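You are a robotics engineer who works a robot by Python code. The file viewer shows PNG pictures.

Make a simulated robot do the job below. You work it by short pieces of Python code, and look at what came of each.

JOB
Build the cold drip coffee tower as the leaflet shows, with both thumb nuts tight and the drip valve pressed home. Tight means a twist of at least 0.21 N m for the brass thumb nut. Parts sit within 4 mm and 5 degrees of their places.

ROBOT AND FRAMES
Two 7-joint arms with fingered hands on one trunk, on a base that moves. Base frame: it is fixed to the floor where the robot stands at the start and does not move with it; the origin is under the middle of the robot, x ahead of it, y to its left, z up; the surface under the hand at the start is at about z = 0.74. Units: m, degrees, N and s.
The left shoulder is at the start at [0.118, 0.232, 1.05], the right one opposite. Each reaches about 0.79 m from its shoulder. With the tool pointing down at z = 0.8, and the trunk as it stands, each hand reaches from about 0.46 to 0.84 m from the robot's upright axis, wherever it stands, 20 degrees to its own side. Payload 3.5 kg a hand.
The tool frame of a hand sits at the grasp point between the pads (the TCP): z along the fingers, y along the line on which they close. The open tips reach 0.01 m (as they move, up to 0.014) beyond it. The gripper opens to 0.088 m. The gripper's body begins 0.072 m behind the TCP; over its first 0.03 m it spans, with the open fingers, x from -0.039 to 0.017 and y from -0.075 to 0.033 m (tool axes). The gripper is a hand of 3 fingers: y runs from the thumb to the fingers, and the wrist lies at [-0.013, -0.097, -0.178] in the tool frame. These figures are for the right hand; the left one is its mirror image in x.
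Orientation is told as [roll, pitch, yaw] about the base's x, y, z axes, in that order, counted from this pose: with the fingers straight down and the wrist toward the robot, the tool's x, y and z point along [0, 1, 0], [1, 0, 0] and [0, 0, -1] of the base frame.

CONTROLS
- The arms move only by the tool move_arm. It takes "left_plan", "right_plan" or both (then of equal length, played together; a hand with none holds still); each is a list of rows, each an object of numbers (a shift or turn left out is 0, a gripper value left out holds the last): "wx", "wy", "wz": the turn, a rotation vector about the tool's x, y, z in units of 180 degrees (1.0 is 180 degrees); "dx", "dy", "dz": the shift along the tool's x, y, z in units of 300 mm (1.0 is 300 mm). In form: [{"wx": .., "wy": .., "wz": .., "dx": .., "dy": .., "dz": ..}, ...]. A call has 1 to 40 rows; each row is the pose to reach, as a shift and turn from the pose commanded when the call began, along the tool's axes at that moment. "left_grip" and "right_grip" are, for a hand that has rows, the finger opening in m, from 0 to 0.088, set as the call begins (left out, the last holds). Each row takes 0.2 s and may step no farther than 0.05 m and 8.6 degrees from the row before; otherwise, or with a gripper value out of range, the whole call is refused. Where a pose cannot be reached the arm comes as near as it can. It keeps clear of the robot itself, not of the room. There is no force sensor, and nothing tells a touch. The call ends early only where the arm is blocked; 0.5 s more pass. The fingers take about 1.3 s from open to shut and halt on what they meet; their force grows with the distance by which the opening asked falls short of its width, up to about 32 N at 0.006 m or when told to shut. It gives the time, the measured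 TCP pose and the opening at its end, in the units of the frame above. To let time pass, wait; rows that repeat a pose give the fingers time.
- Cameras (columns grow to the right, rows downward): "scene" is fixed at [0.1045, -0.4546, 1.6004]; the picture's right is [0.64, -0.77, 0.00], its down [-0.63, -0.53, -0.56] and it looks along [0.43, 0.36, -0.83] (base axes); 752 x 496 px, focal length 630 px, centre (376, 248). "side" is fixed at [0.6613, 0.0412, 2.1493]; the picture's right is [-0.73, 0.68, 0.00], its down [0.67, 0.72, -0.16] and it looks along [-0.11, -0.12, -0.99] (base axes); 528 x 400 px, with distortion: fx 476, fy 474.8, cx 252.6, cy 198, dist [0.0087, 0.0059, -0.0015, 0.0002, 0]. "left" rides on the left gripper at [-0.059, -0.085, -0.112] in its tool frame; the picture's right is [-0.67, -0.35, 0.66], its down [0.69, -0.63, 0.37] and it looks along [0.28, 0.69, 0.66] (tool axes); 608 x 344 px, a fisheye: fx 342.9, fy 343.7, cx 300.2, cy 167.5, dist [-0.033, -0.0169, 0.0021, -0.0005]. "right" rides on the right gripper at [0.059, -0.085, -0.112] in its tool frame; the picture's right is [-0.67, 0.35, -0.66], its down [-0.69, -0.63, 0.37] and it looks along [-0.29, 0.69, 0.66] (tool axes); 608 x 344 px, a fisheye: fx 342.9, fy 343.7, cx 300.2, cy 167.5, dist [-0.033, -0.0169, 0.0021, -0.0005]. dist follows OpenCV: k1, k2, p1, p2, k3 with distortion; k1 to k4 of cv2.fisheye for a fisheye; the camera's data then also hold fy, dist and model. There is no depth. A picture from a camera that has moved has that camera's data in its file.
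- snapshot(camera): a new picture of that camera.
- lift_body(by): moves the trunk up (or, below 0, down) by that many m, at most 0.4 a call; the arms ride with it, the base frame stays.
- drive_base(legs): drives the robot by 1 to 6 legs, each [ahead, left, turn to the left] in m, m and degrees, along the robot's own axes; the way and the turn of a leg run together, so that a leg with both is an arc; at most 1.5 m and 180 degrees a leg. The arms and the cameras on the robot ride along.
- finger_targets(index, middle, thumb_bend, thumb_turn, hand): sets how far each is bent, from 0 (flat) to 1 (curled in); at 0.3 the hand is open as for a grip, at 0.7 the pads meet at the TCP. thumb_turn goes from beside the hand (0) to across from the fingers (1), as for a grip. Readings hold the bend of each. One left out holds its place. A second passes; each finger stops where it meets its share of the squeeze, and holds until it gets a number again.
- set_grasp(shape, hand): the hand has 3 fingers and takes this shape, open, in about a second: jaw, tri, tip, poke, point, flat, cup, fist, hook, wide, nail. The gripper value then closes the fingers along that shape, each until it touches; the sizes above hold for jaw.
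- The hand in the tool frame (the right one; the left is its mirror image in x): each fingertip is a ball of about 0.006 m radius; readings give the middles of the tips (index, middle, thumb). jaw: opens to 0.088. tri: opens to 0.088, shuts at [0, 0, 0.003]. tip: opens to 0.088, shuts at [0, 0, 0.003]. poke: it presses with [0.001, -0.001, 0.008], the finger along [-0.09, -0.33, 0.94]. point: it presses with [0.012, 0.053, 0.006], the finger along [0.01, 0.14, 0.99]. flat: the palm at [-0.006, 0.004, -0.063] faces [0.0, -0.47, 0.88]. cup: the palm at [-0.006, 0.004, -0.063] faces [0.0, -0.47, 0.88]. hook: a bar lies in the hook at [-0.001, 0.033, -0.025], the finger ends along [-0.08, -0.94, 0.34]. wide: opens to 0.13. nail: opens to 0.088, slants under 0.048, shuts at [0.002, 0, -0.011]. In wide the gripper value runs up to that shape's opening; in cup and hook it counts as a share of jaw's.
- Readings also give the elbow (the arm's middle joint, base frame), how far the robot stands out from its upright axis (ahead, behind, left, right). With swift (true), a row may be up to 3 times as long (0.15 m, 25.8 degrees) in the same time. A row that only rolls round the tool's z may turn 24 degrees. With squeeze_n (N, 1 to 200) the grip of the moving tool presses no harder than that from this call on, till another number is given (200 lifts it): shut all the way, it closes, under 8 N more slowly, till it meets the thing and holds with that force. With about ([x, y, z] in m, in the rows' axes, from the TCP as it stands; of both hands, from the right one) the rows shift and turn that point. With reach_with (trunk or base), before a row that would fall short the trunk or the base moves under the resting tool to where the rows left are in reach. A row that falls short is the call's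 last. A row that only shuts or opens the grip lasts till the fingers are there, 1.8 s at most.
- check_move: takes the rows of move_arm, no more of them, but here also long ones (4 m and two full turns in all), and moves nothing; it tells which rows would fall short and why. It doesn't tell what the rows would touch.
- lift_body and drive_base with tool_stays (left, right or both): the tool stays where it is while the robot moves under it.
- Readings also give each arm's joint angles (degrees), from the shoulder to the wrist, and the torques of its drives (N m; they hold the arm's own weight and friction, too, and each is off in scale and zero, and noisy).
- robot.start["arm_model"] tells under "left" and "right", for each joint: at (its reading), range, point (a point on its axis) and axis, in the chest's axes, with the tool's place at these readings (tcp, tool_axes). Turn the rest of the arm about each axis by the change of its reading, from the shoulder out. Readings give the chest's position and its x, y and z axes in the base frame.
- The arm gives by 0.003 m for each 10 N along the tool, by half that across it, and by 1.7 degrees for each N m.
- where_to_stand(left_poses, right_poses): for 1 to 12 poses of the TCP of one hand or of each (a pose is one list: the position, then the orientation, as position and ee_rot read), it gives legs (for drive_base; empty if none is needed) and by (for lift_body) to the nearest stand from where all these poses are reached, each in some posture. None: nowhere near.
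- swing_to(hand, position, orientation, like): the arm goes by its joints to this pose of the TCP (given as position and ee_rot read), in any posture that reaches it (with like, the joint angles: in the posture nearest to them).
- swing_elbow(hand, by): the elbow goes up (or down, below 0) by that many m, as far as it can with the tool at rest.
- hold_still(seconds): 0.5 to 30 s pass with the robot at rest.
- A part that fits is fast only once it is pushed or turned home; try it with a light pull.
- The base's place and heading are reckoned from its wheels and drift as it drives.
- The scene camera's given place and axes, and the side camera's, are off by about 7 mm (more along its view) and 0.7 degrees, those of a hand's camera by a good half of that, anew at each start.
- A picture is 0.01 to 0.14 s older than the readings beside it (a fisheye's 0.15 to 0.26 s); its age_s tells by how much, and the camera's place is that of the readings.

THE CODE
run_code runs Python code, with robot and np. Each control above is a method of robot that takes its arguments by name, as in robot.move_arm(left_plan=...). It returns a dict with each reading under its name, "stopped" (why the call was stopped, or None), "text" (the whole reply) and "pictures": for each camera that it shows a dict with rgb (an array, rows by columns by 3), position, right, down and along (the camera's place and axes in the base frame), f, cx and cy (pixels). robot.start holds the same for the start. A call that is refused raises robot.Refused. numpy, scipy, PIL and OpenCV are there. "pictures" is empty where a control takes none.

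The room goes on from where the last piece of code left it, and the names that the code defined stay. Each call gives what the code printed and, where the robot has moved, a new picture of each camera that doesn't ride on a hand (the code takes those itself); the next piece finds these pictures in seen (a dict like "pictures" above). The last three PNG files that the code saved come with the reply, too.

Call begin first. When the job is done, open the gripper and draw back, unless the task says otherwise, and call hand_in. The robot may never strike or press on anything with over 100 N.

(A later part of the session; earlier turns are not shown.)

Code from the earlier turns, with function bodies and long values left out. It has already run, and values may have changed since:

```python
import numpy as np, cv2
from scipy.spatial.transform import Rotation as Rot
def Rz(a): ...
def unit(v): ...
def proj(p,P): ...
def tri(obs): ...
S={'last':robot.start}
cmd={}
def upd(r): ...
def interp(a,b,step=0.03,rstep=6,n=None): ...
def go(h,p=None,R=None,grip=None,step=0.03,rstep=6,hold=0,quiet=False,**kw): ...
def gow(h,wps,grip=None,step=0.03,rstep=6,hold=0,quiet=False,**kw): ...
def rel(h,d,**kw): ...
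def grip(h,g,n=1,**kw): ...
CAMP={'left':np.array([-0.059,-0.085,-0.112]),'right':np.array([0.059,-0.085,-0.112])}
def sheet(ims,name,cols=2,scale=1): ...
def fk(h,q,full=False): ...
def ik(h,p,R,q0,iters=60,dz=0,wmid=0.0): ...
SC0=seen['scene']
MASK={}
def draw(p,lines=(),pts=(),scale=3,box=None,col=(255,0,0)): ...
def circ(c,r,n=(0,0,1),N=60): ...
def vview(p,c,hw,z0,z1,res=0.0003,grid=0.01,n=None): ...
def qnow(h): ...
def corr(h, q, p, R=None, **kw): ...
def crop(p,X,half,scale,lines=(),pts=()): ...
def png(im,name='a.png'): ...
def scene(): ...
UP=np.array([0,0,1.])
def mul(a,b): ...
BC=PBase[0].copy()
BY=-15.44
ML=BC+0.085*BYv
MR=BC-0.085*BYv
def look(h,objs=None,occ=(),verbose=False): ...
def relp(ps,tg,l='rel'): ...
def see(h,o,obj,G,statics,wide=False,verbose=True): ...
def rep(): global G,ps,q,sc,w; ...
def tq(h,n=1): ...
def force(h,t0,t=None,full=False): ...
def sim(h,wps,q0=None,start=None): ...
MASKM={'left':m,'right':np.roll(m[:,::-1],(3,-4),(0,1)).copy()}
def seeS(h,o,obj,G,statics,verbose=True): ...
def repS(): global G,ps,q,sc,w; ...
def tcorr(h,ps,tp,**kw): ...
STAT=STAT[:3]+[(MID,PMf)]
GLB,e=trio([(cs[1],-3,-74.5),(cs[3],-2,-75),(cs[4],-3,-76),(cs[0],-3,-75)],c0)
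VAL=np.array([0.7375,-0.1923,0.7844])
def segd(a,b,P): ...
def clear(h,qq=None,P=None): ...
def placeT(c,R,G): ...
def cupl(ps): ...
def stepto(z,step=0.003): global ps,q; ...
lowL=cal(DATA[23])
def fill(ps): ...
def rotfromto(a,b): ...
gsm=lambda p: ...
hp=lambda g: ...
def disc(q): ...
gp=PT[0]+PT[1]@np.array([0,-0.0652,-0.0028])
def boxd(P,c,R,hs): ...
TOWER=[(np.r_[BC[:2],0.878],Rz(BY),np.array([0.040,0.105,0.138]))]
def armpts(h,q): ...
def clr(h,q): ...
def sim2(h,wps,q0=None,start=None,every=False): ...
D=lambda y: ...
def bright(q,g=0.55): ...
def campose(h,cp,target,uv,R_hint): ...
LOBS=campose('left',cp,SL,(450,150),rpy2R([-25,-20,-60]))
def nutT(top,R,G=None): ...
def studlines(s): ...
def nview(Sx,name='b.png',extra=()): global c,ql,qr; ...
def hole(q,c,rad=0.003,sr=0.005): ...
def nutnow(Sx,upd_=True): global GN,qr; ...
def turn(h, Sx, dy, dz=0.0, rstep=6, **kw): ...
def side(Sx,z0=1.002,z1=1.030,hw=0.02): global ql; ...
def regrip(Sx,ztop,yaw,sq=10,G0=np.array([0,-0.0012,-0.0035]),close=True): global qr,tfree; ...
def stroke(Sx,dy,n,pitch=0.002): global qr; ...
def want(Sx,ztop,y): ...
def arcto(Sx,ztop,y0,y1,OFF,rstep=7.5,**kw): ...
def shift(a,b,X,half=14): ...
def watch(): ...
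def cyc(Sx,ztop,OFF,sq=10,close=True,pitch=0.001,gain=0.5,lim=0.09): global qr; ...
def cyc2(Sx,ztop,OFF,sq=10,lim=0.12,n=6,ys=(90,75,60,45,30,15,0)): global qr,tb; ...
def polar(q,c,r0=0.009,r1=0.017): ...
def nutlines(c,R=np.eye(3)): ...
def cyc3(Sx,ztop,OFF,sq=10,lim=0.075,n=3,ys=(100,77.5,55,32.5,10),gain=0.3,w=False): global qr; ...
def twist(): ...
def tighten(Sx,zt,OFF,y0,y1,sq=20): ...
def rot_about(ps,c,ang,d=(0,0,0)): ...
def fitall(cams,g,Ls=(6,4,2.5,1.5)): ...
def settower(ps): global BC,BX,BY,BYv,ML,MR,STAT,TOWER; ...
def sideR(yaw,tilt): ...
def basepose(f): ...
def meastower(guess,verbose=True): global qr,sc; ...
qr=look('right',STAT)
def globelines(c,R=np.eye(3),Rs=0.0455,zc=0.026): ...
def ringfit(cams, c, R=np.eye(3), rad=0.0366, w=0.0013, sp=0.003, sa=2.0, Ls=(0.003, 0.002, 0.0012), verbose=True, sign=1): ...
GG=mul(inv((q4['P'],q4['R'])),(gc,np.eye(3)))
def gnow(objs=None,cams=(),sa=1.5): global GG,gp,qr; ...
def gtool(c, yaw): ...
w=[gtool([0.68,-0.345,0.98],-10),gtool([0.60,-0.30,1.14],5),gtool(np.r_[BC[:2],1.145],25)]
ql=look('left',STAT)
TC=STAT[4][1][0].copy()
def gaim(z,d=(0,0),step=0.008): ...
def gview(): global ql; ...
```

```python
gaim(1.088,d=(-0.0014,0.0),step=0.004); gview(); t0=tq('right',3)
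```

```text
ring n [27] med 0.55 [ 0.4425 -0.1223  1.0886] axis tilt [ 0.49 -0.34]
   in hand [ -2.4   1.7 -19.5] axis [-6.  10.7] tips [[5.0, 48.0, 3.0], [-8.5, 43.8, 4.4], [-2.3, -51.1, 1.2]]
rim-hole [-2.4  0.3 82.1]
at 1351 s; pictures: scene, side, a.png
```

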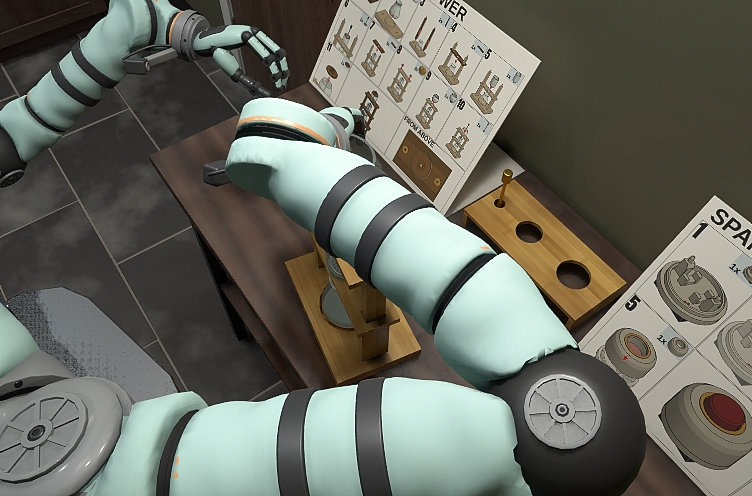

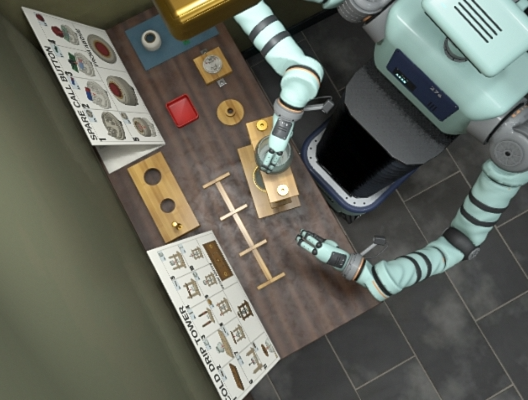

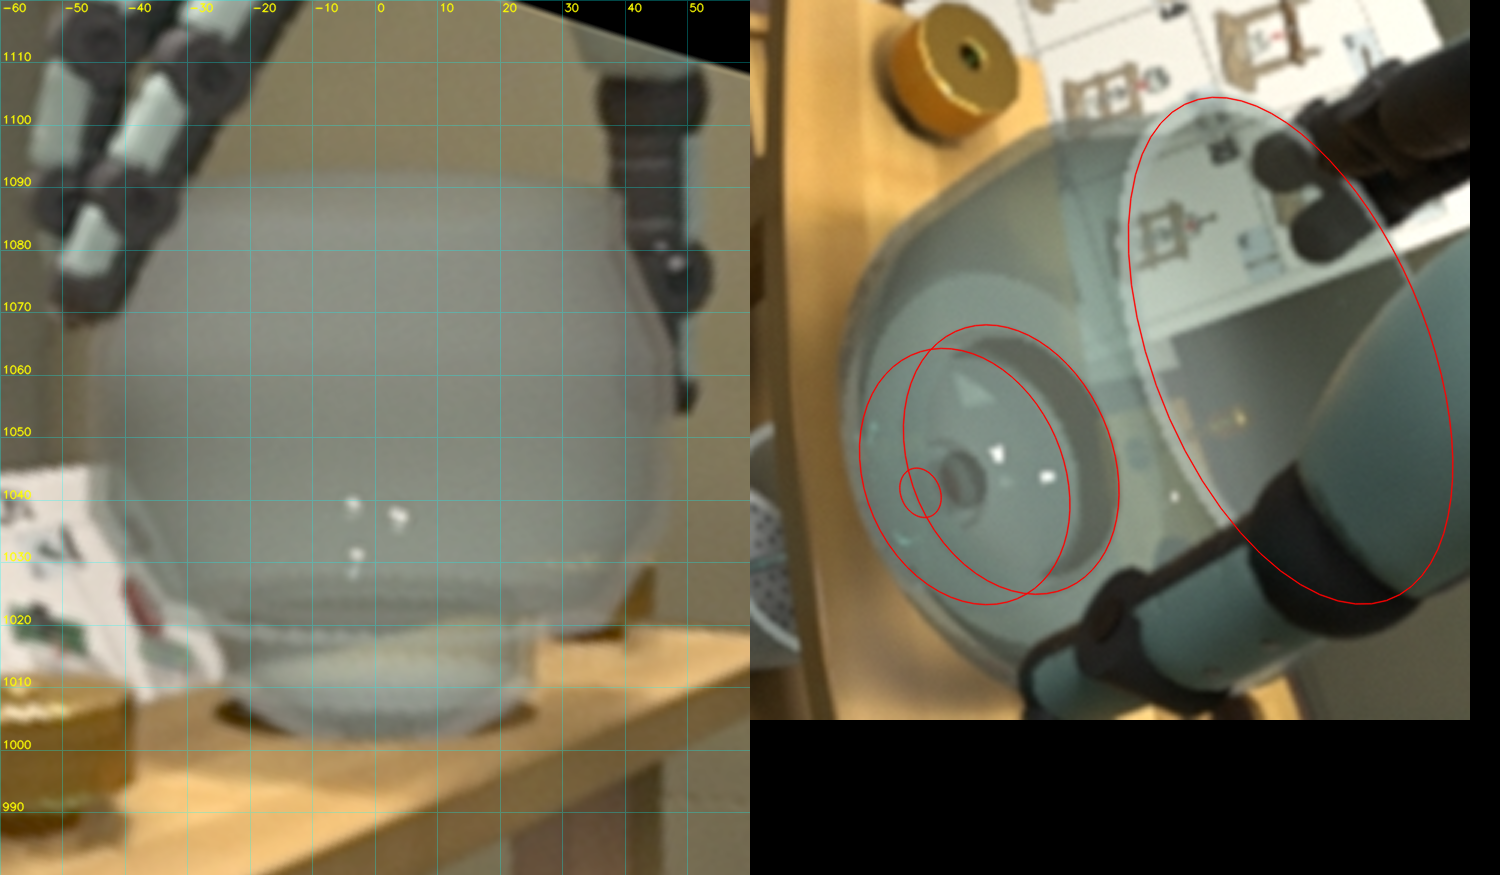

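```python
for i in range(9):
    qr=look('right',STAT); z=mul((qr['P'],qr['R']),GG)[0][2]
    F=force('right',t0,tq('right',2)); print('rim z %.4f'%z,'F',np.round(F,1))
    if F[2]>2.8 or z<1.0695: break
    rel('right',[0.0002 if i<2 else 0,0,-0.003 if z>1.075 else -0.0013],quiet=True,step=0.0015)
gview()
```

```text
rim z 1.0887 F [ 0.8  0.4 -0.6]
rim z 1.0844 F [ 1.1  0.1 -0.1]
rim z 1.0818 F [ 1.   0.2 -0.3]
rim z 1.0789 F [ 0.2 -0.2  0.2]
rim z 1.0755 F [ 1.   0.2 -0.7]
rim z 1.0739 F [1.3 0.9 0.8]
rim z 1.0735 F [1.8 1.3 2.9]
ring n [26] med 0.21 [ 0.442  -0.1225  1.0744] axis tilt [ 0.52 -0.09]
   in hand [ -2.    2.2 -20. ] axis [-5.8 10.6] tips [[3.4, 48.6, 1.4], [-9.9, 44.4, 4.4], [0.6, -50.9, 1.3]]
rim-hole [-2.9  0.  67.9]
at 1367 s; pictures: scene, side, a.png
```

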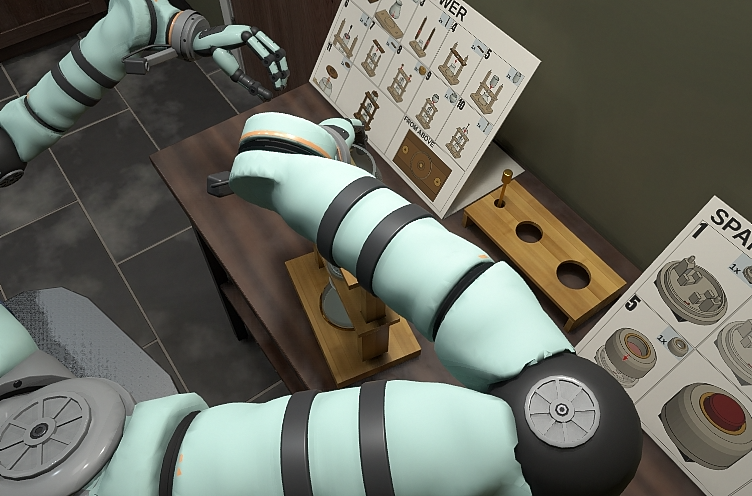

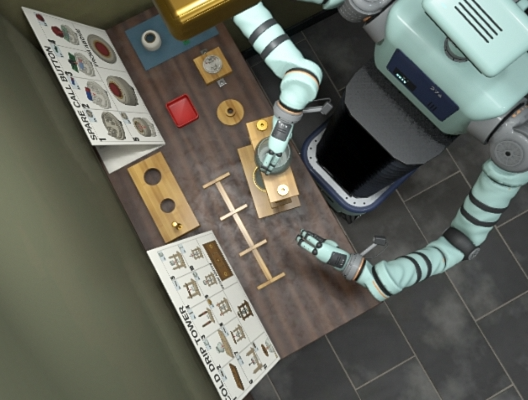

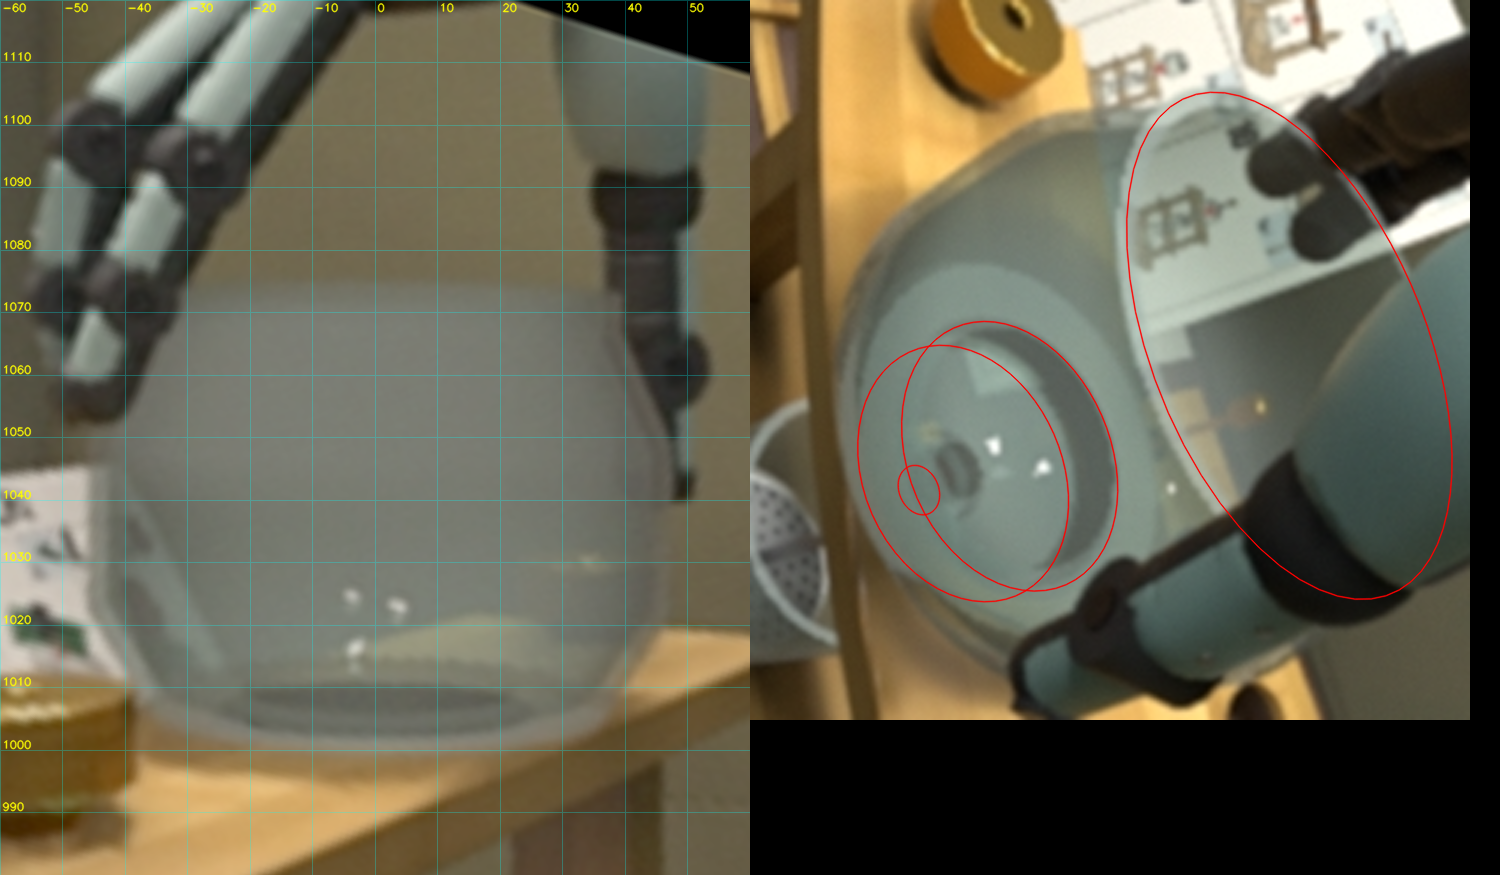

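```python
grip('right',0.115)
rel('right',[0,0,0.055],step=0.012)
qr=look('right',STAT); ql=look('left',STAT)
go('right',[0.40,-0.20,1.15],D(30)); q5=look('right',STAT); sc=scene()
gp=ringfit([qr,q5,sc],TC+UP*0.0648,rad=0.0367,sa=1.5,sp=0.002); print((gp[0]-TC)*1000)
sheet([vview(bright(ql,0.7),np.r_[TC[:2],0],0.06,0.96,1.10,res=0.00016,grid=0.01),crop(q5,gp[0]-UP*0.03,120,3,lines=[circ(gp[0],0.0367,gp[1][:,2])])],'a.png',cols=2)
```

```text
right t 1368.5 pos [ 0.4438 -0.1219  1.0522] rpy [-5.4, -10.4, 25.1] gap 0.1171 err mm [ 0.1  2.9 -0.7] deg [ 0.1  0.3 -0.1]
   q [92.0, 73.3, -71.7, 138.3, 77.1, -81.1, 93.1] tq [10.61, 2.19, 4.59, 0.21, -0.56, -0.1, 0.01] bend [0.2, 0.21, 0.0, 1.0] elbow [0.268, -0.4561, 1.2336]
right t 1369.9 pos [ 0.4438 -0.1225  1.1065] rpy [-5.4, -10.4, 25.1] gap 0.116 err mm [ 0.1  2.3 -1.4] deg [ 0.1  0.3 -0.1]
   q [99.6, 75.3, -68.3, 135.5, 89.6, -82.6, 88.9] tq [10.36, 2.13, 4.7, -0.45, -0.64, -0.08, 0.04] bend [0.2, 0.21, 0.0, 1.0] elbow [0.257, -0.4507, 1.2655]
right t 1372.2 pos [ 0.3998 -0.1985  1.1494] rpy [0.1, -0.3, 30.1] gap 0.1161 err mm [-0.2  1.5 -0.6] deg [ 0.2 -0.2  0.1]
   q [100.2, 94.1, -62.0, 131.6, 121.4, -78.2, 58.8] tq [8.51, 1.37, 4.34, -0.95, -0.2, 0.03, 0.06] bend [0.2, 0.21, 0.0, 1.0] elbow [0.1732, -0.4982, 1.2788]
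ring n [69, 73, 24] med 0.29 [ 0.4438 -0.1231  1.0724] axis tilt [ 0.59 -0.66]
[-1.0847 -0.5433 65.8742]
at 1373 s; pictures: scene, side, a.png
```

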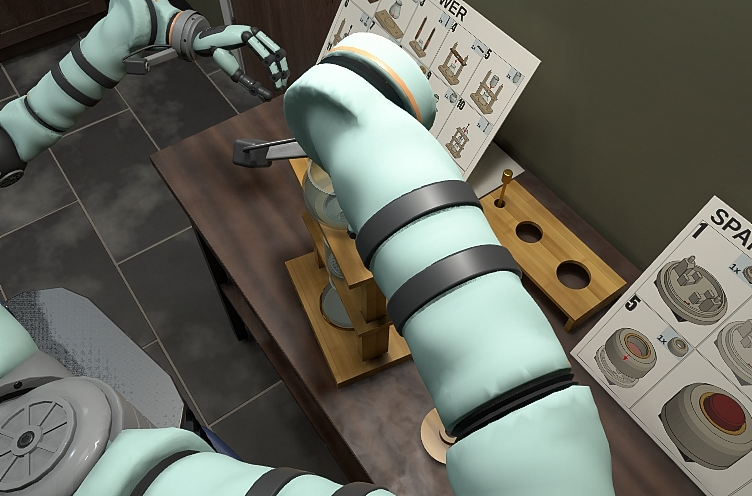

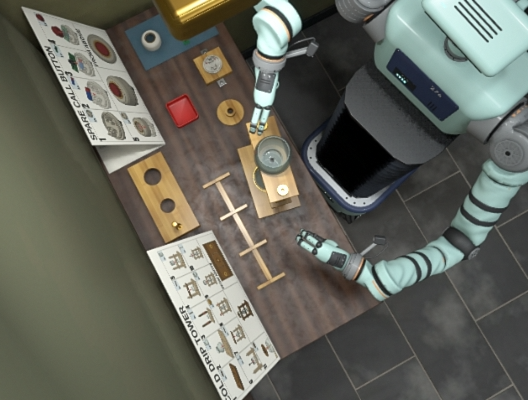

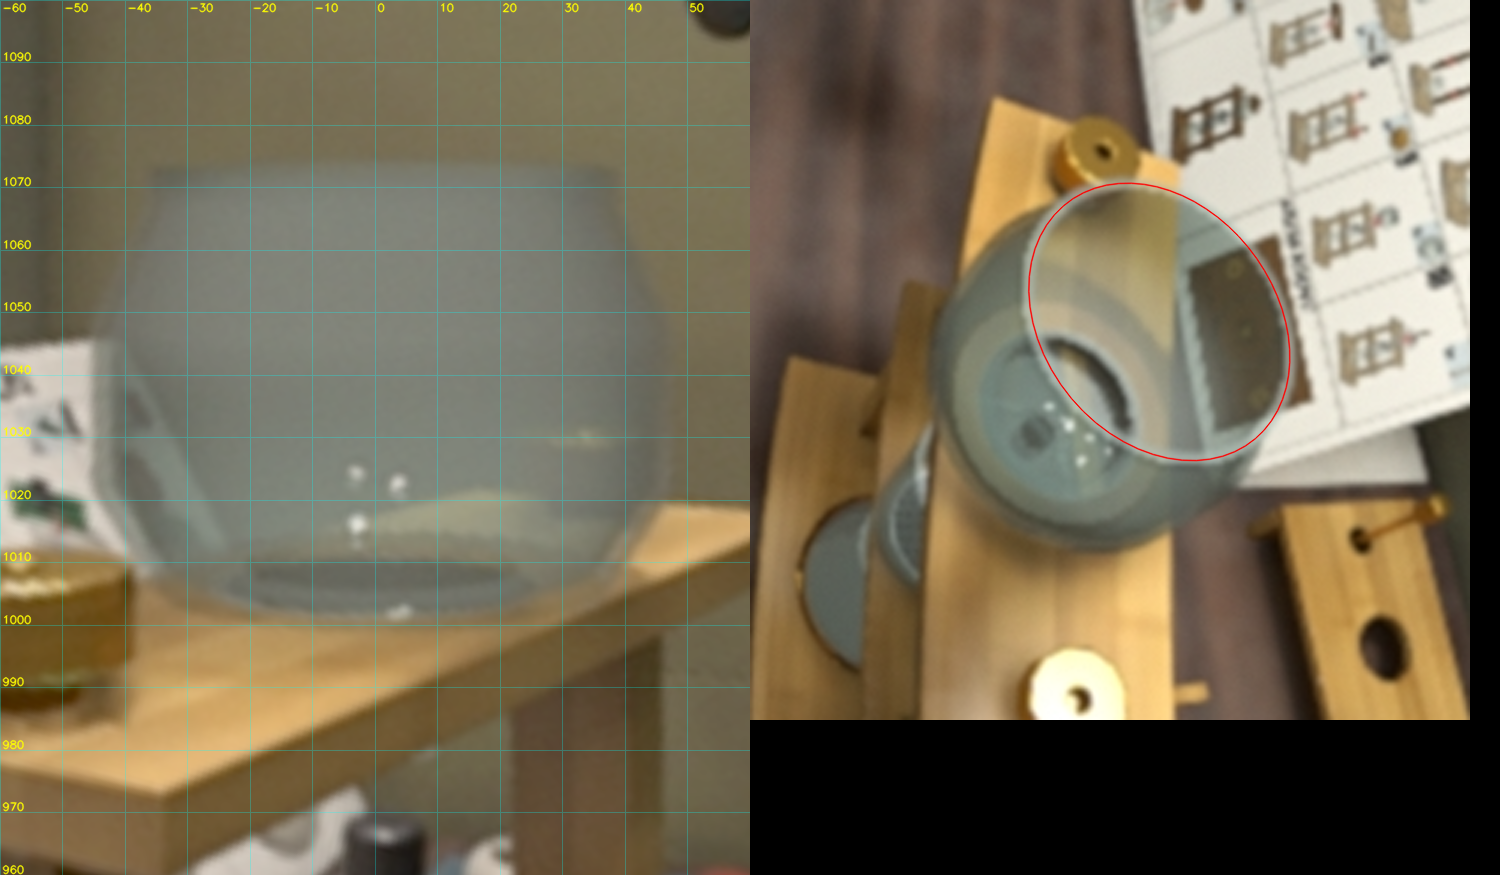

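```python
GC=gp[0].copy(); GC[:2]=(0.4437,-0.1231)
TOWER=TOWER[:1]+[(np.r_[BC[:2],1.05],Rz(BY),np.array([0.045,0.045,0.05]))]
upd(robot.set_grasp(shape='tri',hand='right')); MASK['right']=MASKM['right']
w=[([0.50,-0.27,1.15],D(15)),([0.65,-0.25,1.02],D(-10)),([0.715,-0.215,0.93],D(-10)),([0.735,-0.198,0.885],D(-25)),([0.741,-0.192,0.848],D(-25))]
sim2('right',w)
gow('right',w[:3],grip=0.04); q1=look('right')
go('right',*w[3]); q2=look('right')
VT=np.array([0.7409,-0.1916,0.856])
sheet([crop(bright(q,0.7),VT-UP*0.035,90,4,pts=[VT,VAL]) for q in (q1,q2)],'a.png',cols=2)
```

```text
[ 0.5  -0.27  1.15] [ 0.  0. 15.] q [ 97.  89. -66. 111. 115. -81.  57.] marg 33 e 0.0000 {'fore': 0.206, 'hand': 0.113, 'cam': 0.148, 'up': 0.264}
[ 0.65 -0.25  1.02] [  0.   0. -10.] q [ 91.  60. -77.  81.  88. -77.  79.] marg 63 e 0.0000 {'fore': 0.083, 'hand': 0.099, 'cam': 0.06, 'up': 0.199}
[ 0.715 -0.215  0.93 ] [  0.   0. -10.] q [ 86.  40. -78.  52.  82. -64.  68.] marg 50 e 0.0000 {'fore': 0.032, 'hand': 0.093, 'cam': 0.076, 'up': 0.105}
[ 0.735 -0.198  0.885] [  0.   0. -25.] q [ 86.  21. -79.  23.  80. -63.  73.] marg 21 e 0.0001 {'fore': -0.031, 'hand': 0.104, 'cam': 0.123, 'up': 0.022}
[ 0.741 -0.192  0.848] [  0.   0. -25.] q [ 85.  11. -87.   5.  89. -54.  63.] marg 3 e 0.0182 {'fore': -0.055, 'hand': 0.099, 'cam': 0.131, 'up': -0.016}
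right t 1377.3 pos [ 0.7149 -0.2134  0.9291] rpy [-0.2, 0.1, -10.2] gap 0.0404 err mm [-0.1  1.6 -0.9] deg [-0.2  0.1 -0.2]
   q [85.9, 40.8, -77.3, 54.8, 80.6, -65.5, 69.9] tq [16.8, 4.75, 4.38, 0.56, -0.27, 0.07, -0.03] bend [0.52, 0.52, 0.51, 1.0] elbow [0.3569, -0.3303, 1.1544]
right t 1378.9 pos [ 0.7387 -0.1958  0.8835] rpy [-0.2, 0.1, -25.1] gap 0.0404 err mm [ 3.7  2.2 -1.5] deg [-0.1  0.2 -0.1]
   q [86.4, 20.8, -78.0, 23.2, 78.1, -64.0, 74.1] tq [17.4, 3.69, 2.29, 0.66, -0.37, 0.08, -0.02] bend [0.52, 0.52, 0.51, 1.0] elbow [0.369, -0.2313, 1.1184]
at 1379 s; pictures: scene, side, a.png
```

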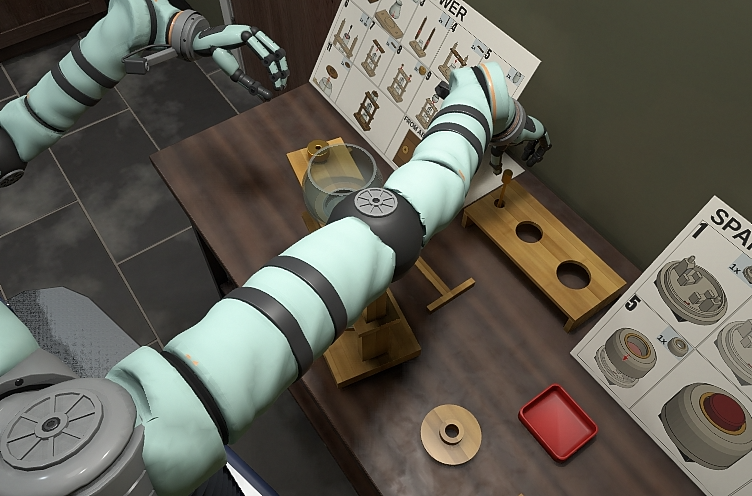

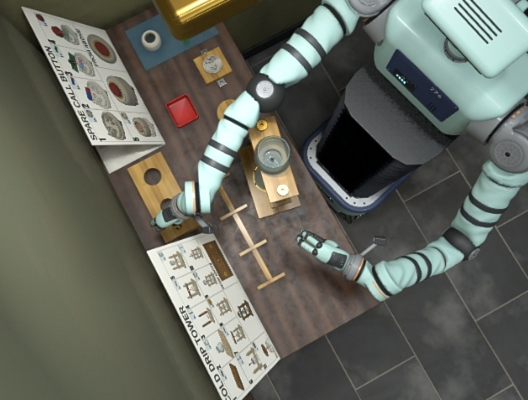

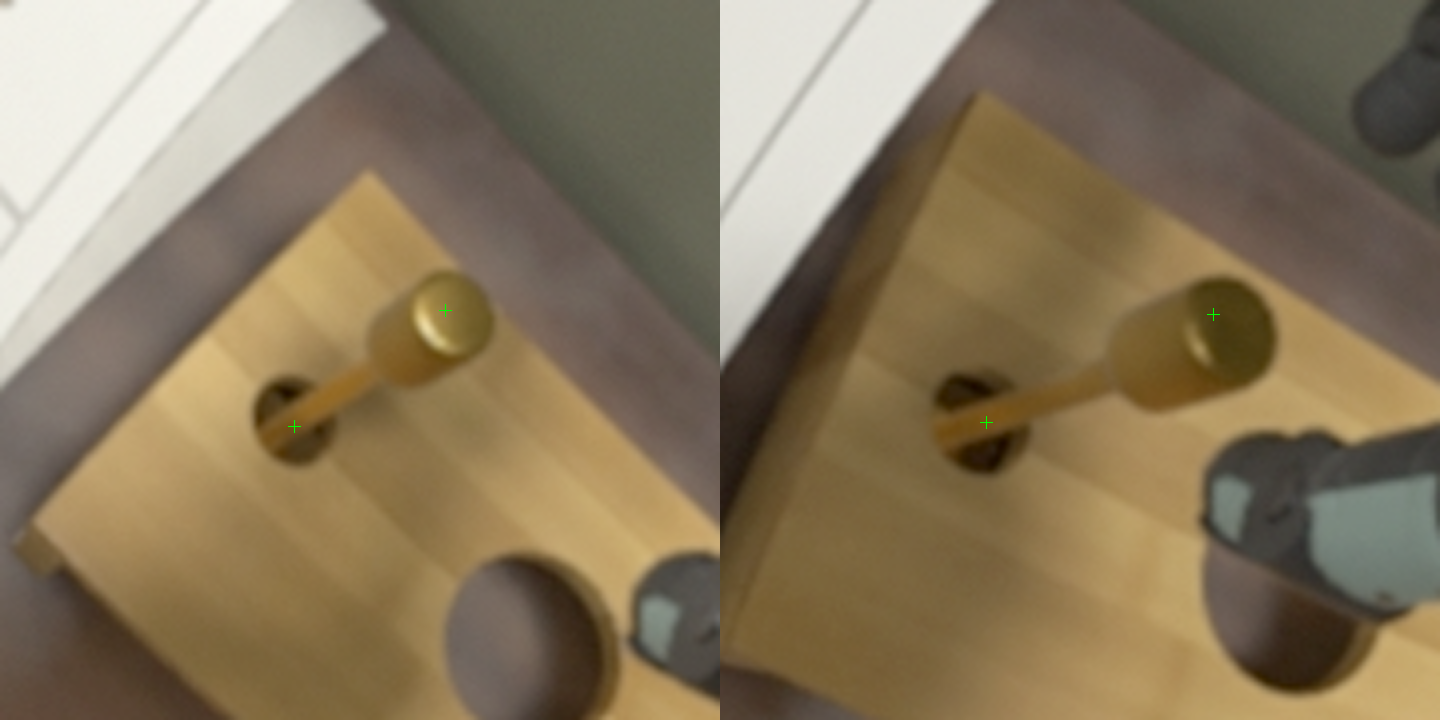

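```python
qlA=look('left')
gow('right',[w[2],w[1]],step=0.015,rstep=3)
ql=look('left'); sc=scene()
print([shift(qlA,ql,X) for X in (GC-UP*0.04+np.array([0.04,0,0]),np.r_[ML[:2],1.02],np.r_[MR[:2],1.02],np.r_[ML[:2],0.88])])
sheet([vview(bright(q,0.7),np.r_[TC[:2],0],0.08,0.96,1.16,res=0.00022,grid=0.01) for q in (qlA,ql)],'a.png',cols=2)
fitall([ql,sc],STAT,Ls=(3,2,1.5));
```

```text
right t 1382.9 pos [ 0.6511 -0.2481  1.0174] rpy [0.0, 0.0, -10.0] gap 0.0404 err mm [ 1.1  1.9 -2.6] deg [0. 0. 0.]
   q [92.6, 60.9, -78.8, 82.7, 88.7, -76.3, 80.7] tq [14.47, 4.14, 5.52, 0.19, -0.27, -0.08, -0.06] bend [0.52, 0.52, 0.51, 1.0] elbow [0.3154, -0.4077, 1.2142]
[(np.float64(-0.2), np.float64(-0.2), 1.0), (np.float64(0.0), np.float64(0.2), 0.99), (np.float64(-0.2), np.float64(-0.6), 0.98), (np.float64(-0.2), np.float64(0.4), 0.99)]
fit n [30, 135] med 0.10 d deg [ 0.06 -0.36 -0.2 ] mm [ 0.37 -0.37 -0.15] sd [1.28 0.57 0.25] [0.96 1.78 0.82]
0 [ 0.445  -0.1234  0.7674] euler [  0.21  -0.3  -25.88]
fit n [108, 57] med 0.17 d deg [ 1.39  0.39 -0.22] mm [-0.16 -0.42  0.92] sd [0.52 0.2  0.63] [0.47 0.64 1.47]
1 [ 0.4813 -0.0468  0.7684] euler [  1.08   0.96 -25.89]
fit n [158, 96] med 0.18 d deg [-0.23  0.06 -0.18] mm [-0.53 -0.73 -0.98] sd [0.37 0.15 1.11] [0.33 1.05 1.47]
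2 [ 0.4073 -0.2003  0.7665] euler [ -0.24  -0.04 -25.86]
fit n [232, 194] med 0.24 d deg [-0.67 -0.91 -0.42] mm [-0.42 -1.19 -0.71] sd [0.29 0.35 0.12] [0.16 0.26 0.24]
3 [ 0.4444 -0.1237  0.8818] euler [ -0.2   -1.11 -26.09]
fit n [322, 282] med 0.24 d deg [-0.01 -0.25 -0.28] mm [-0.09 -0.06 -0.55] sd [0.09 0.11 0.07] [0.11 0.14 0.09]
4 [ 0.4448 -0.1226  1.006 ] euler [ -0.07  -0.52 -26.37]
at 1383 s; pictures: scene, side, a.png
```

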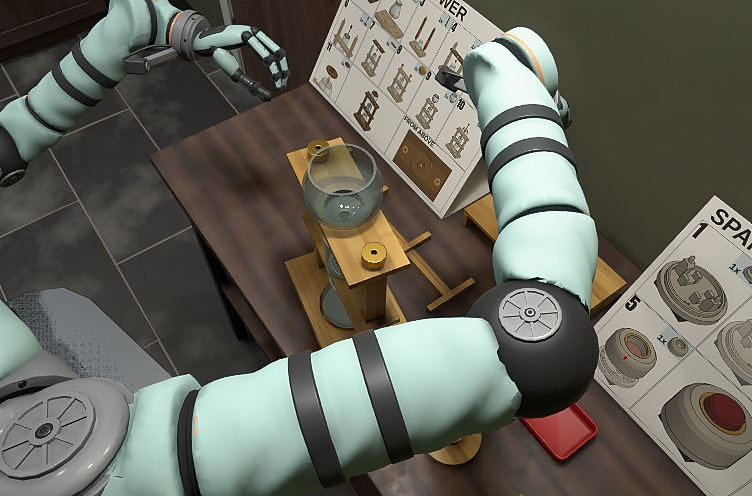

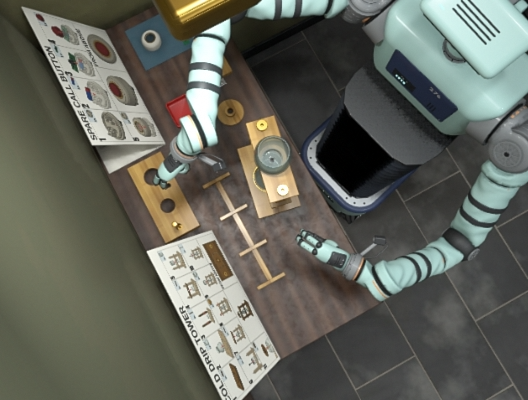

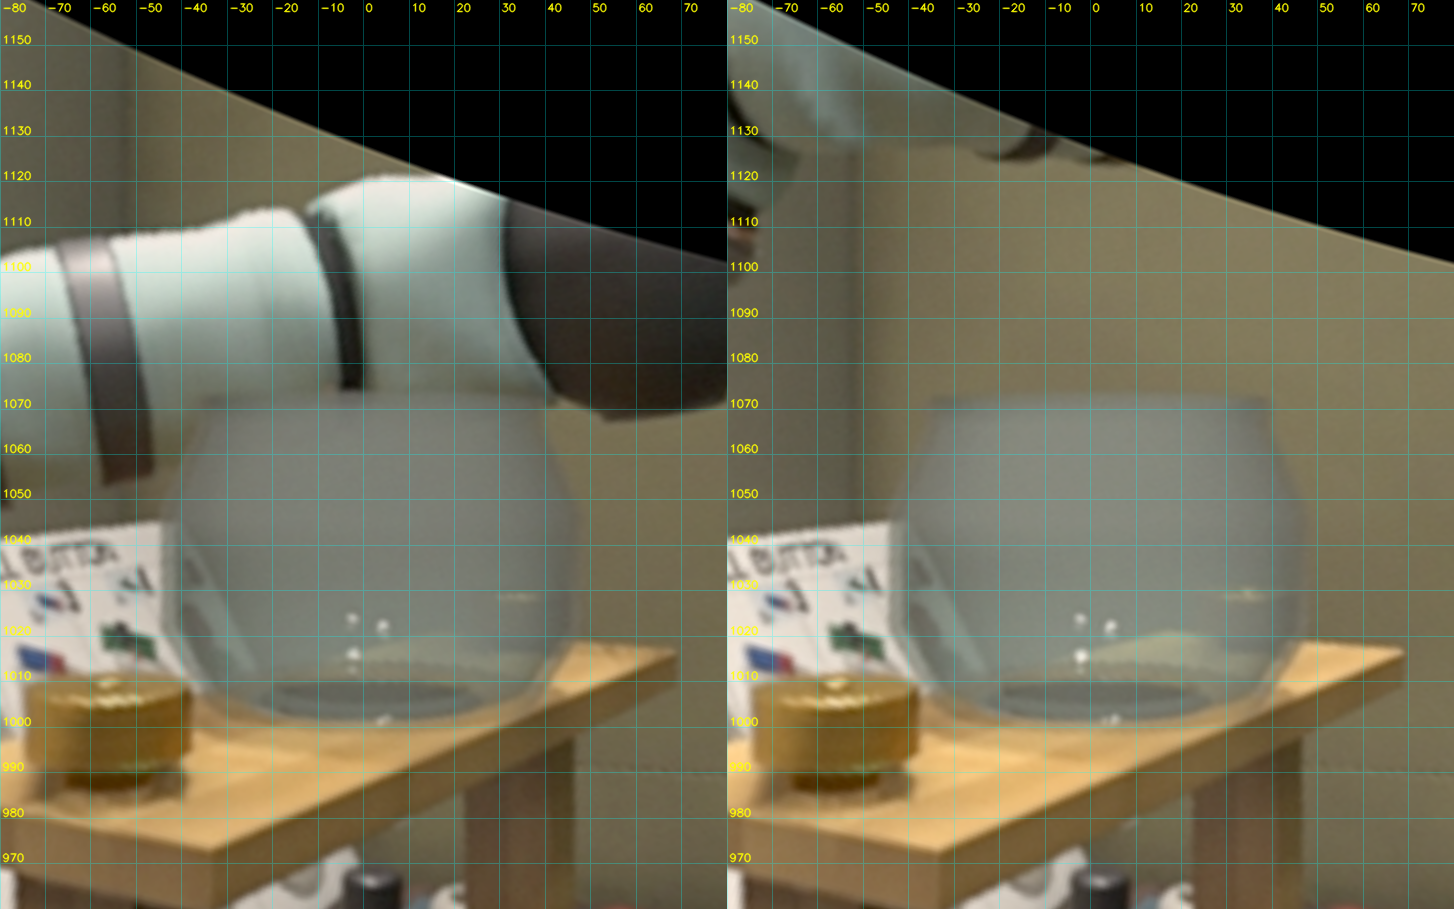

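```python
def towerd(P):
    P=np.atleast_2d(P); d=boxd(P,np.r_[BC[:2],0.874],Rz(BY),np.array([0.037,0.105,0.134]))
    for c in (ML,MR): d=np.minimum(d,np.linalg.norm(P-np.r_[c[:2],1.015],axis=1)-0.017)
    e=np.c_[np.hypot(P[:,0]-BC[0],P[:,1]-BC[1])-0.044,np.abs(P[:,2]-(1.0+GTOP)/2)-(GTOP-1.0)/2]
    return np.minimum(d,np.linalg.norm(np.maximum(e,0),axis=1)+np.minimum(e.max(1),0))
GTOP=1.073
def armpts(h,q,dz=0):
    p,R,pts,axs=fk(h,q,True); s=1 if h=='right' else -1; p=p+UP*dz; pts=pts+UP*dz
    el=pts[3]; wr=p+R@np.array([-0.013*s,-0.097,-0.178]); hb=p+R@np.array([-0.011*s,-0.025,-0.09])
    return [('fore',np.linspace(el,wr,14),0.048),('hand',np.linspace(wr,hb,5),0.04),('cam',(p+R@CAMP[h])[None],0.028),('up',np.linspace(pts[1],el,10),0.058)]
def clr(h,q,dz=0): return {n:round(float(towerd(P).min()-r),3) for n,P,r in armpts(h,q,dz)}
print(fk('right',qnow('right'),True)[2].round(3), S['last']['chest position'],S['last']['chest axes'])
VT,e=tri([(q1,proj(q1,VT)+np.array([7,5])/4),(q2,proj(q2,VT)+np.array([14,16])/4)]); print(VT,e)
pv=VT-UP*0.007
for dz in (0,-0.06,-0.12,0.04):
  for yaw in (-10,0,10,20):
    for pit in (0,-8,-16):
        R=Rot.from_rotvec(np.radians(pit)*D(yaw)[:,0]).as_matrix()@D(yaw); best=None
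        for j3 in (-90,-70,-50):
            q,e=ik('right',pv,R,[80,45,j3,50,85,-60,50],dz=dz)
            if e<5e-4:
                c_=min(clr('right',q,dz).values())
                if best is None or c_>best[0]: best=(c_,q.round())
        print(dz,yaw,pit,best)
```

```text
[[ 0.049 -0.173  1.155]
 [ 0.071 -0.234  1.172]
 [ 0.138 -0.293  1.185]
 [ 0.315 -0.408  1.212]
 [ 0.403 -0.37   1.211]
 [ 0.55  -0.243  1.199]
 [ 0.582 -0.249  1.155]] [0.0132, -0.0013, 1.1587] [[0.9913, 0.0, -0.1314], [0.0, 1.0, 0.0002], [0.1314, -0.0002, 0.9913]]
[ 0.7382 -0.1917  0.86  ] [array([-0.5,  0.4]), array([ 0.5, -0.7])]
0 -10 0 (0.003, array([ 84.,  20., -83.,  19.,  87., -50.,  50.]))
0 -10 -8 (0.024, array([ 83.,  30., -89.,  41.,  68., -46.,  75.]))
0 -10 -16 (0.013, array([ 82.,  33., -91.,  50.,  49., -46.,  94.]))
0 0 0 (0.015, array([ 83.,  22., -79.,  20.,  92., -47.,  33.]))
0 0 -8 (0.026, array([ 82.,  32., -87.,  42.,  73., -39.,  58.]))
0 0 -16 (0.017, array([ 80.,  36., -88.,  52.,  49., -36.,  79.]))
0 10 0 None
0 10 -8 (0.028, array([ 80.,  33., -82.,  39.,  84., -34.,  33.]))
0 10 -16 (0.025, array([ 78.,  38., -85.,  50.,  59., -25.,  55.]))
0 20 0 None
0 20 -8 (0.026, array([ 78.,  31., -74.,  33., 101., -35.,   2.]))
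0 20 -16 (0.033, array([ 77.,  37., -83.,  44.,  92., -20.,  12.]))
-0.06 -10 0 (0.013, array([ 89.,  29., -84.,  35.,  88., -58.,  60.]))
-0.06 -10 -8 (0.015, array([ 88.,  36., -88.,  50.,  73., -53.,  76.]))
-0.06 -10 -16 (0.007, array([ 87.,  39., -90.,  59.,  56., -52.,  92.]))
-0.06 0 0 (0.015, array([ 88.,  31., -81.,  35.,  92., -54.,  44.]))
-0.06 0 -8 (0.02, array([ 87.,  38., -86.,  50.,  76., -46.,  60.]))
-0.06 0 -16 (0.015, array([ 85.,  42., -88.,  60.,  57., -42.,  78.]))
-0.06 10 0 (0.015, array([ 86.,  31., -77.,  32.,  99., -52.,  25.]))
-0.06 10 -8 (0.026, array([ 85.,  39., -82.,  48.,  85., -41.,  39.]))
-0.06 10 -16 (0.026, array([ 83.,  43., -85.,  58.,  65., -32.,  56.]))
-0.06 20 0 (0.011, array([ 86.,  28., -72.,  24., 108., -54.,   4.]))
-0.06 20 -8 (0.029, array([ 83.,  38., -77.,  44.,  99., -40.,  13.]))
-0.06 20 -16 (0.036, array([ 82.,  43., -82.,  53.,  87., -26.,  22.]))
-0.12 -10 0 (-0.001, array([ 94.,  33., -82.,  40.,  91., -65.,  61.]))
-0.12 -10 -8 (0.004, array([ 93.,  39., -86.,  54.,  78., -60.,  75.]))
-0.12 -10 -16 (0.001, array([ 92.,  43., -89.,  63.,  63., -57.,  89.]))
-0.12 0 0 (0.004, array([ 93.,  35., -80.,  40.,  95., -61.,  46.]))
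-0.12 0 -8 (0.013, array([ 92.,  42., -84.,  54.,  81., -53.,  60.]))
-0.12 0 -16 (0.012, array([ 90.,  45., -86.,  64.,  64., -47.,  74.]))
-0.12 10 0 (0.006, array([ 91.,  35., -77.,  37., 101., -59.,  29.]))
-0.12 10 -8 (0.021, array([ 90.,  43., -80.,  53.,  89., -48.,  40.]))
-0.12 10 -16 (0.025, array([ 88.,  47., -82.,  62.,  72., -39.,  53.]))
-0.12 20 0 (0.004, array([ 91.,  34., -73.,  31., 110., -60.,  11.]))
-0.12 20 -8 (0.027, array([ 88.,  42., -76.,  48., 101., -46.,  18.]))
-0.12 20 -16 (0.037, array([ 86.,  47., -79.,  58.,  89., -34.,  25.]))
0.04 -10 0 None
0.04 -10 -8 (0.013, array([ 77.,  23., -78.,  30.,  60., -43.,  67.]))
0.04 -10 -16 (0.015, array([ 78.,  28., -92.,  42.,  45., -40.,  93.]))
0.04 0 0 None
0.04 0 -8 (0.027, array([ 78.,  26., -86.,  31.,  74., -33.,  51.]))
0.04 0 -16 (0.018, array([ 77.,  31., -88.,  43.,  46., -30.,  78.]))
0.04 10 0 None
0.04 10 -8 (0.027, array([ 77.,  26., -79.,  27.,  88., -30.,  21.]))
0.04 10 -16 (0.024, array([ 76.,  32., -87.,  41.,  60., -19.,  51.]))
0.04 20 0 None
0.04 20 -8 None
0.04 20 -16 (0.026, array([ 73.,  31., -78.,  34., 103., -18.,  -7.]))
at 1383 s; pictures: none, as the robot has not moved
```

```python
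UU=np.array([0.9697,-0.2443,0]); VV=np.array([0.2443,0.9697,0])
L0=np.array([0.66,-0.135,0.74]); L1=np.array([0.809,-0.171,1.013])
def leafd(P):
    P=np.atleast_2d(P); a=unit(L1-L0); n=np.cross(a,VV); Rl=np.c_[a,VV,n]
    return boxd(P,(L0+L1)/2+VV*0.2,Rl,np.array([np.linalg.norm(L1-L0)/2,0.2,0.002]))
HP=np.array([[x,y,z] for x in (-0.016,0.016) for y,z in ((0.03,0.005),(0.042,-0.02),(0.046,-0.05),(0.035,-0.075),(-0.03,0.005),(-0.04,-0.03))]+[[0.022,-0.045,-0.07],[0.02,-0.03,-0.1],[0.02,0.02,-0.09]])
def Rt(yaw,pit,roll):
    B=D(yaw); return Rot.from_rotvec(np.radians(pit)*B[:,0]).as_matrix()@Rot.from_rotvec(np.radians(roll)*B[:,1]).as_matrix()@B
print(Rt(0,0,10)[:,2])
pv=np.array([0.7385,-0.1917,0.852])
for yaw in (-15,-5,5):
  for pit in (-6,-12):
    for roll in (0,10,20):
        R=Rt(yaw,pit,roll); best=None
        q=qnow('right')
        for pp_,RR in interp(cmd['right'],(pv,R),0.02,5): q,e=ik('right',pp_,RR,q)
        print(yaw,pit,roll,q.round(),'e %.4f'%e,clr('right',q),'leaf %.3f cam %.3f'%(leafd(pv+HP@R.T).min(),leafd(pv+R@CAMP['right'])[0]-0.028))
```

```text
[ 0.      0.1736 -0.9848]
-15 -6 0 [ 82.  26. -83.  35.  68. -52.  75.] e 0.0001 {'fore': 0.014, 'hand': 0.102, 'cam': 0.124, 'up': 0.041} leaf 0.019 cam 0.080
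-15 -6 10 [ 79.  32. -80.  42.  68. -44.  75.] e 0.0001 {'fore': 0.02, 'hand': 0.106, 'cam': 0.127, 'up': 0.061} leaf 0.019 cam 0.085
-15 -6 20 [ 76.  35. -76.  45.  70. -35.  72.] e 0.0001 {'fore': 0.024, 'hand': 0.114, 'cam': 0.13, 'up': 0.077} leaf 0.019 cam 0.089
-15 -12 0 [ 81.  30. -85.  44.  56. -52.  88.] e 0.0001 {'fore': 0.012, 'hand': 0.086, 'cam': 0.114, 'up': 0.052} leaf 0.020 cam 0.083
-15 -12 10 [ 78.  34. -81.  49.  53. -43.  89.] e 0.0000 {'fore': 0.013, 'hand': 0.09, 'cam': 0.116, 'up': 0.072} leaf 0.020 cam 0.089
-15 -12 20 [ 74.  37. -77.  51.  52. -33.  86.] e 0.0000 {'fore': 0.018, 'hand': 0.1, 'cam': 0.119, 'up': 0.087} leaf 0.019 cam 0.094
-5 -6 0 [ 81.  29. -81.  38.  71. -45.  60.] e 0.0001 {'fore': 0.021, 'hand': 0.108, 'cam': 0.119, 'up': 0.051} leaf 0.017 cam 0.088
-5 -6 10 [ 78.  33. -76.  40.  77. -38.  53.] e 0.0001 {'fore': 0.023, 'hand': 0.119, 'cam': 0.125, 'up': 0.064} leaf 0.025 cam 0.091
-5 -6 20 [ 74.  34. -70.  38.  89. -33.  39.] e 0.0000 {'fore': 0.027, 'hand': 0.135, 'cam': 0.132, 'up': 0.07} leaf 0.025 cam 0.095
-5 -12 0 [ 79.  33. -83.  47.  56. -43.  75.] e 0.0000 {'fore': 0.016, 'hand': 0.092, 'cam': 0.109, 'up': 0.066} leaf 0.018 cam 0.091
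-5 -12 10 [ 76.  36. -79.  48.  61. -33.  68.] e 0.0001 {'fore': 0.021, 'hand': 0.105, 'cam': 0.115, 'up': 0.08} leaf 0.025 cam 0.095
-5 -12 20 [ 74.  37. -75.  46.  74. -24.  53.] e 0.0000 {'fore': 0.029, 'hand': 0.122, 'cam': 0.121, 'up': 0.087} leaf 0.025 cam 0.100
5 -6 0 [ 79.  31. -77.  37.  79. -40.  40.] e 0.0002 {'fore': 0.022, 'hand': 0.118, 'cam': 0.117, 'up': 0.056} leaf 0.013 cam 0.093
5 -6 10 [ 76.  31. -69.  33.  92. -37.  24.] e 0.0000 {'fore': 0.023, 'hand': 0.136, 'cam': 0.126, 'up': 0.056} leaf 0.025 cam 0.096
5 -6 20 [ 74.  28. -57.  23. 108. -40.   4.] e 0.0000 {'fore': 0.019, 'hand': 0.157, 'cam': 0.135, 'up': 0.043} leaf 0.031 cam 0.100
5 -12 0 [ 78.  35. -80.  46.  64. -34.  55.] e 0.0001 {'fore': 0.021, 'hand': 0.104, 'cam': 0.108, 'up': 0.074} leaf 0.016 cam 0.097
5 -12 10 [ 75.  36. -75.  43.  81. -28.  36.] e 0.0000 {'fore': 0.028, 'hand': 0.124, 'cam': 0.117, 'up': 0.078} leaf 0.026 cam 0.101
5 -12 20 [ 71.  33. -62.  36. 103. -29.   8.] e 0.0000 {'fore': 0.028, 'hand': 0.144, 'cam': 0.127, 'up': 0.07} leaf 0.030 cam 0.105
at 1383 s; pictures: none, as the robot has not moved
```

```python
print('earlier close pass',clr('right',[86.4,20.8,-78.0,23.2,78.1,-64.0,74.1]))
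def safe(h,wps,lim=0.015,**kw):
    q=np.array(qnow(h),float); cur=cmd[h]; m=9; em=0
    for p,R in wps:
        R=cur[1] if R is None else R; p=cur[0] if p is None else np.array(p,float)
        for pp_,RR in interp(cur,(p,R),0.015,4):
            q,e=ik(h,pp_,RR,q); em=max(em,e); c_=clr(h,q); m=min(m,c_['fore'],c_['up'],c_['cam'])
        cur=(p,R)
    if m<lim or em>0.002: raise RuntimeError('unsafe clr %.3f e %.4f q %s'%(m,em,q.round()))
    r=gow(h,wps,**kw); print('   sim clr %.3f'%m,'now',clr(h,qnow(h))); return r
RV=Rt(0,-9,8)
safe('right',[([0.70,-0.225,0.95],RV),(pv-RV[:,2]*0.045,RV)],grip=0.04,step=0.02)
q3=look('right')
png(crop(bright(q3,0.7),VT-UP*0.035,90,6,pts=[VT,VAL]),'a.png')
```

```text
earlier close pass {'fore': 0.001, 'hand': 0.119, 'cam': 0.144, 'up': 0.038}
right t 1385.7 pos [ 0.7315 -0.1961  0.8947] rpy [7.8, -9.0, 0.1] gap 0.0404 err mm [-0.   1.9 -1.3] deg [-0.2 -0.   0.1]
   q [78.9, 41.7, -74.7, 55.5, 71.9, -41.7, 57.5] tq [16.42, 4.35, 4.75, 0.87, -0.24, 0.23, -0.03] bend [0.52, 0.52, 0.51, 1.0] elbow [0.3491, -0.3432, 1.1169]
   sim clr 0.057 now {'fore': 0.057, 'hand': 0.11, 'cam': 0.111, 'up': 0.111}
at 1386 s; pictures: scene, side, a.png
```

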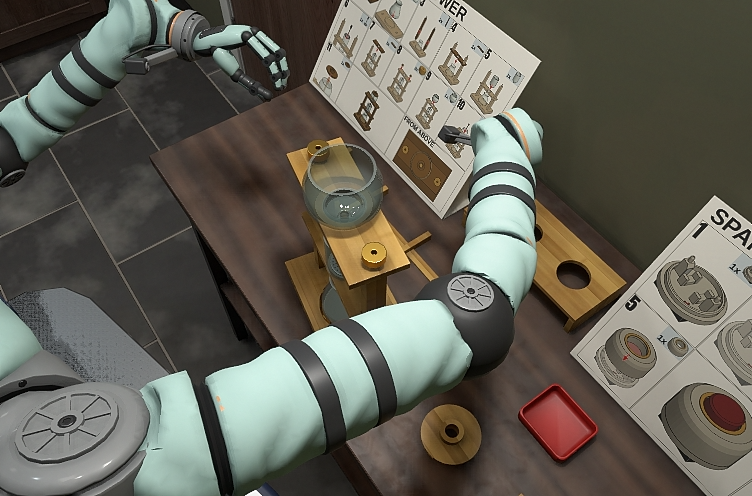

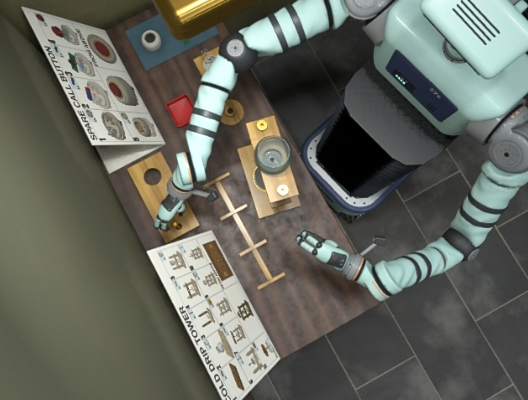

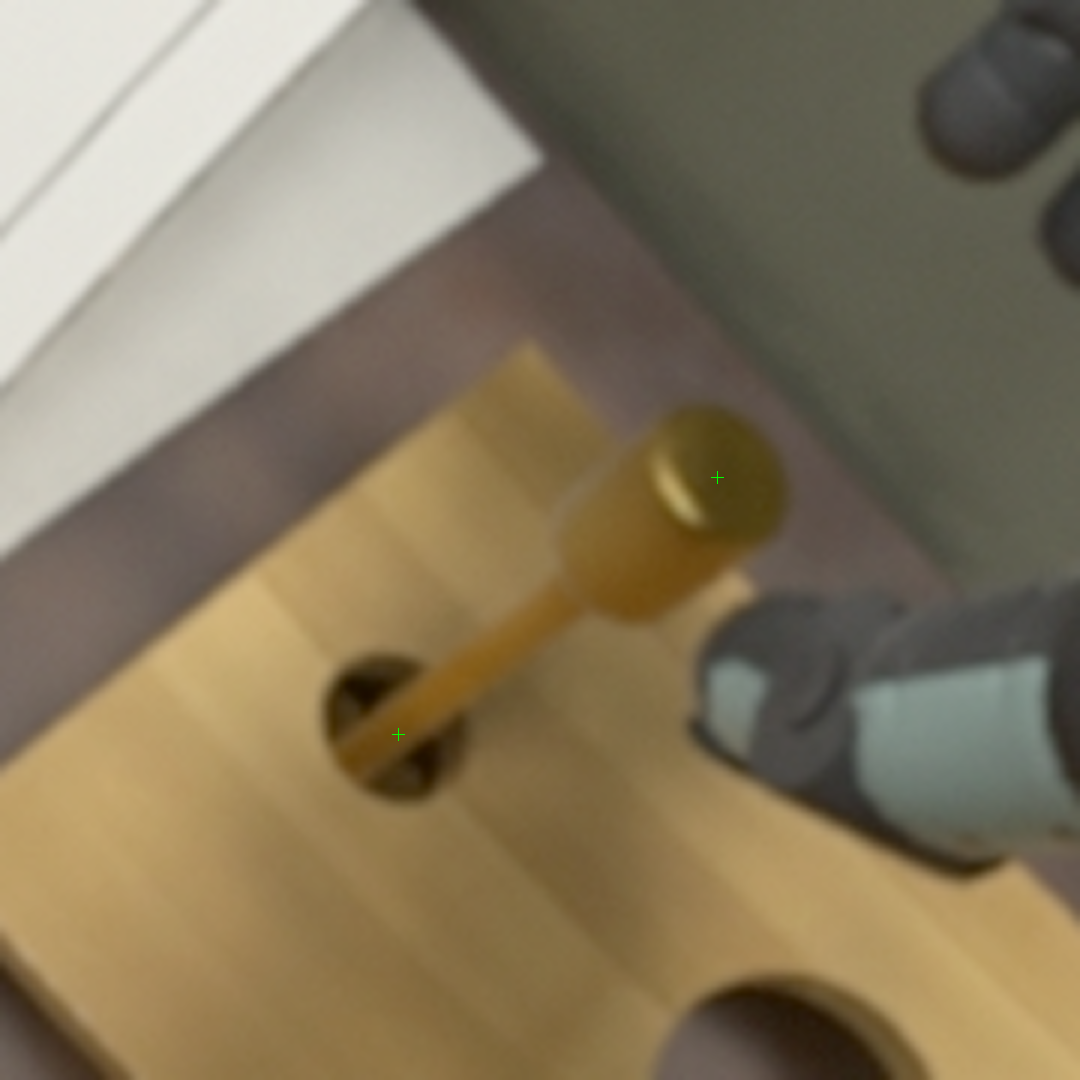

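```python
def vlines(top,ax=UP):
    return [circ(top,0.008,ax),circ(top-ax*0.02,0.008,ax),np.array([top-ax*t for t in np.linspace(0,0.12,13)])]
ims=[vview(bright(q,0.7),np.r_[VT[:2],0],0.025,0.735,0.87,res=0.00016,grid=0.01) for q in (ql,qlA,SC0 if 'position' in SC0 else sc,lowL)]
sheet(ims,'a.png',cols=4); print(ql['position'],lowL['position'])
```

```text
[0.4233 0.1686 1.0609] [ 0.3434 -0.0675  0.9424]
at 1386 s; pictures: a.png
```

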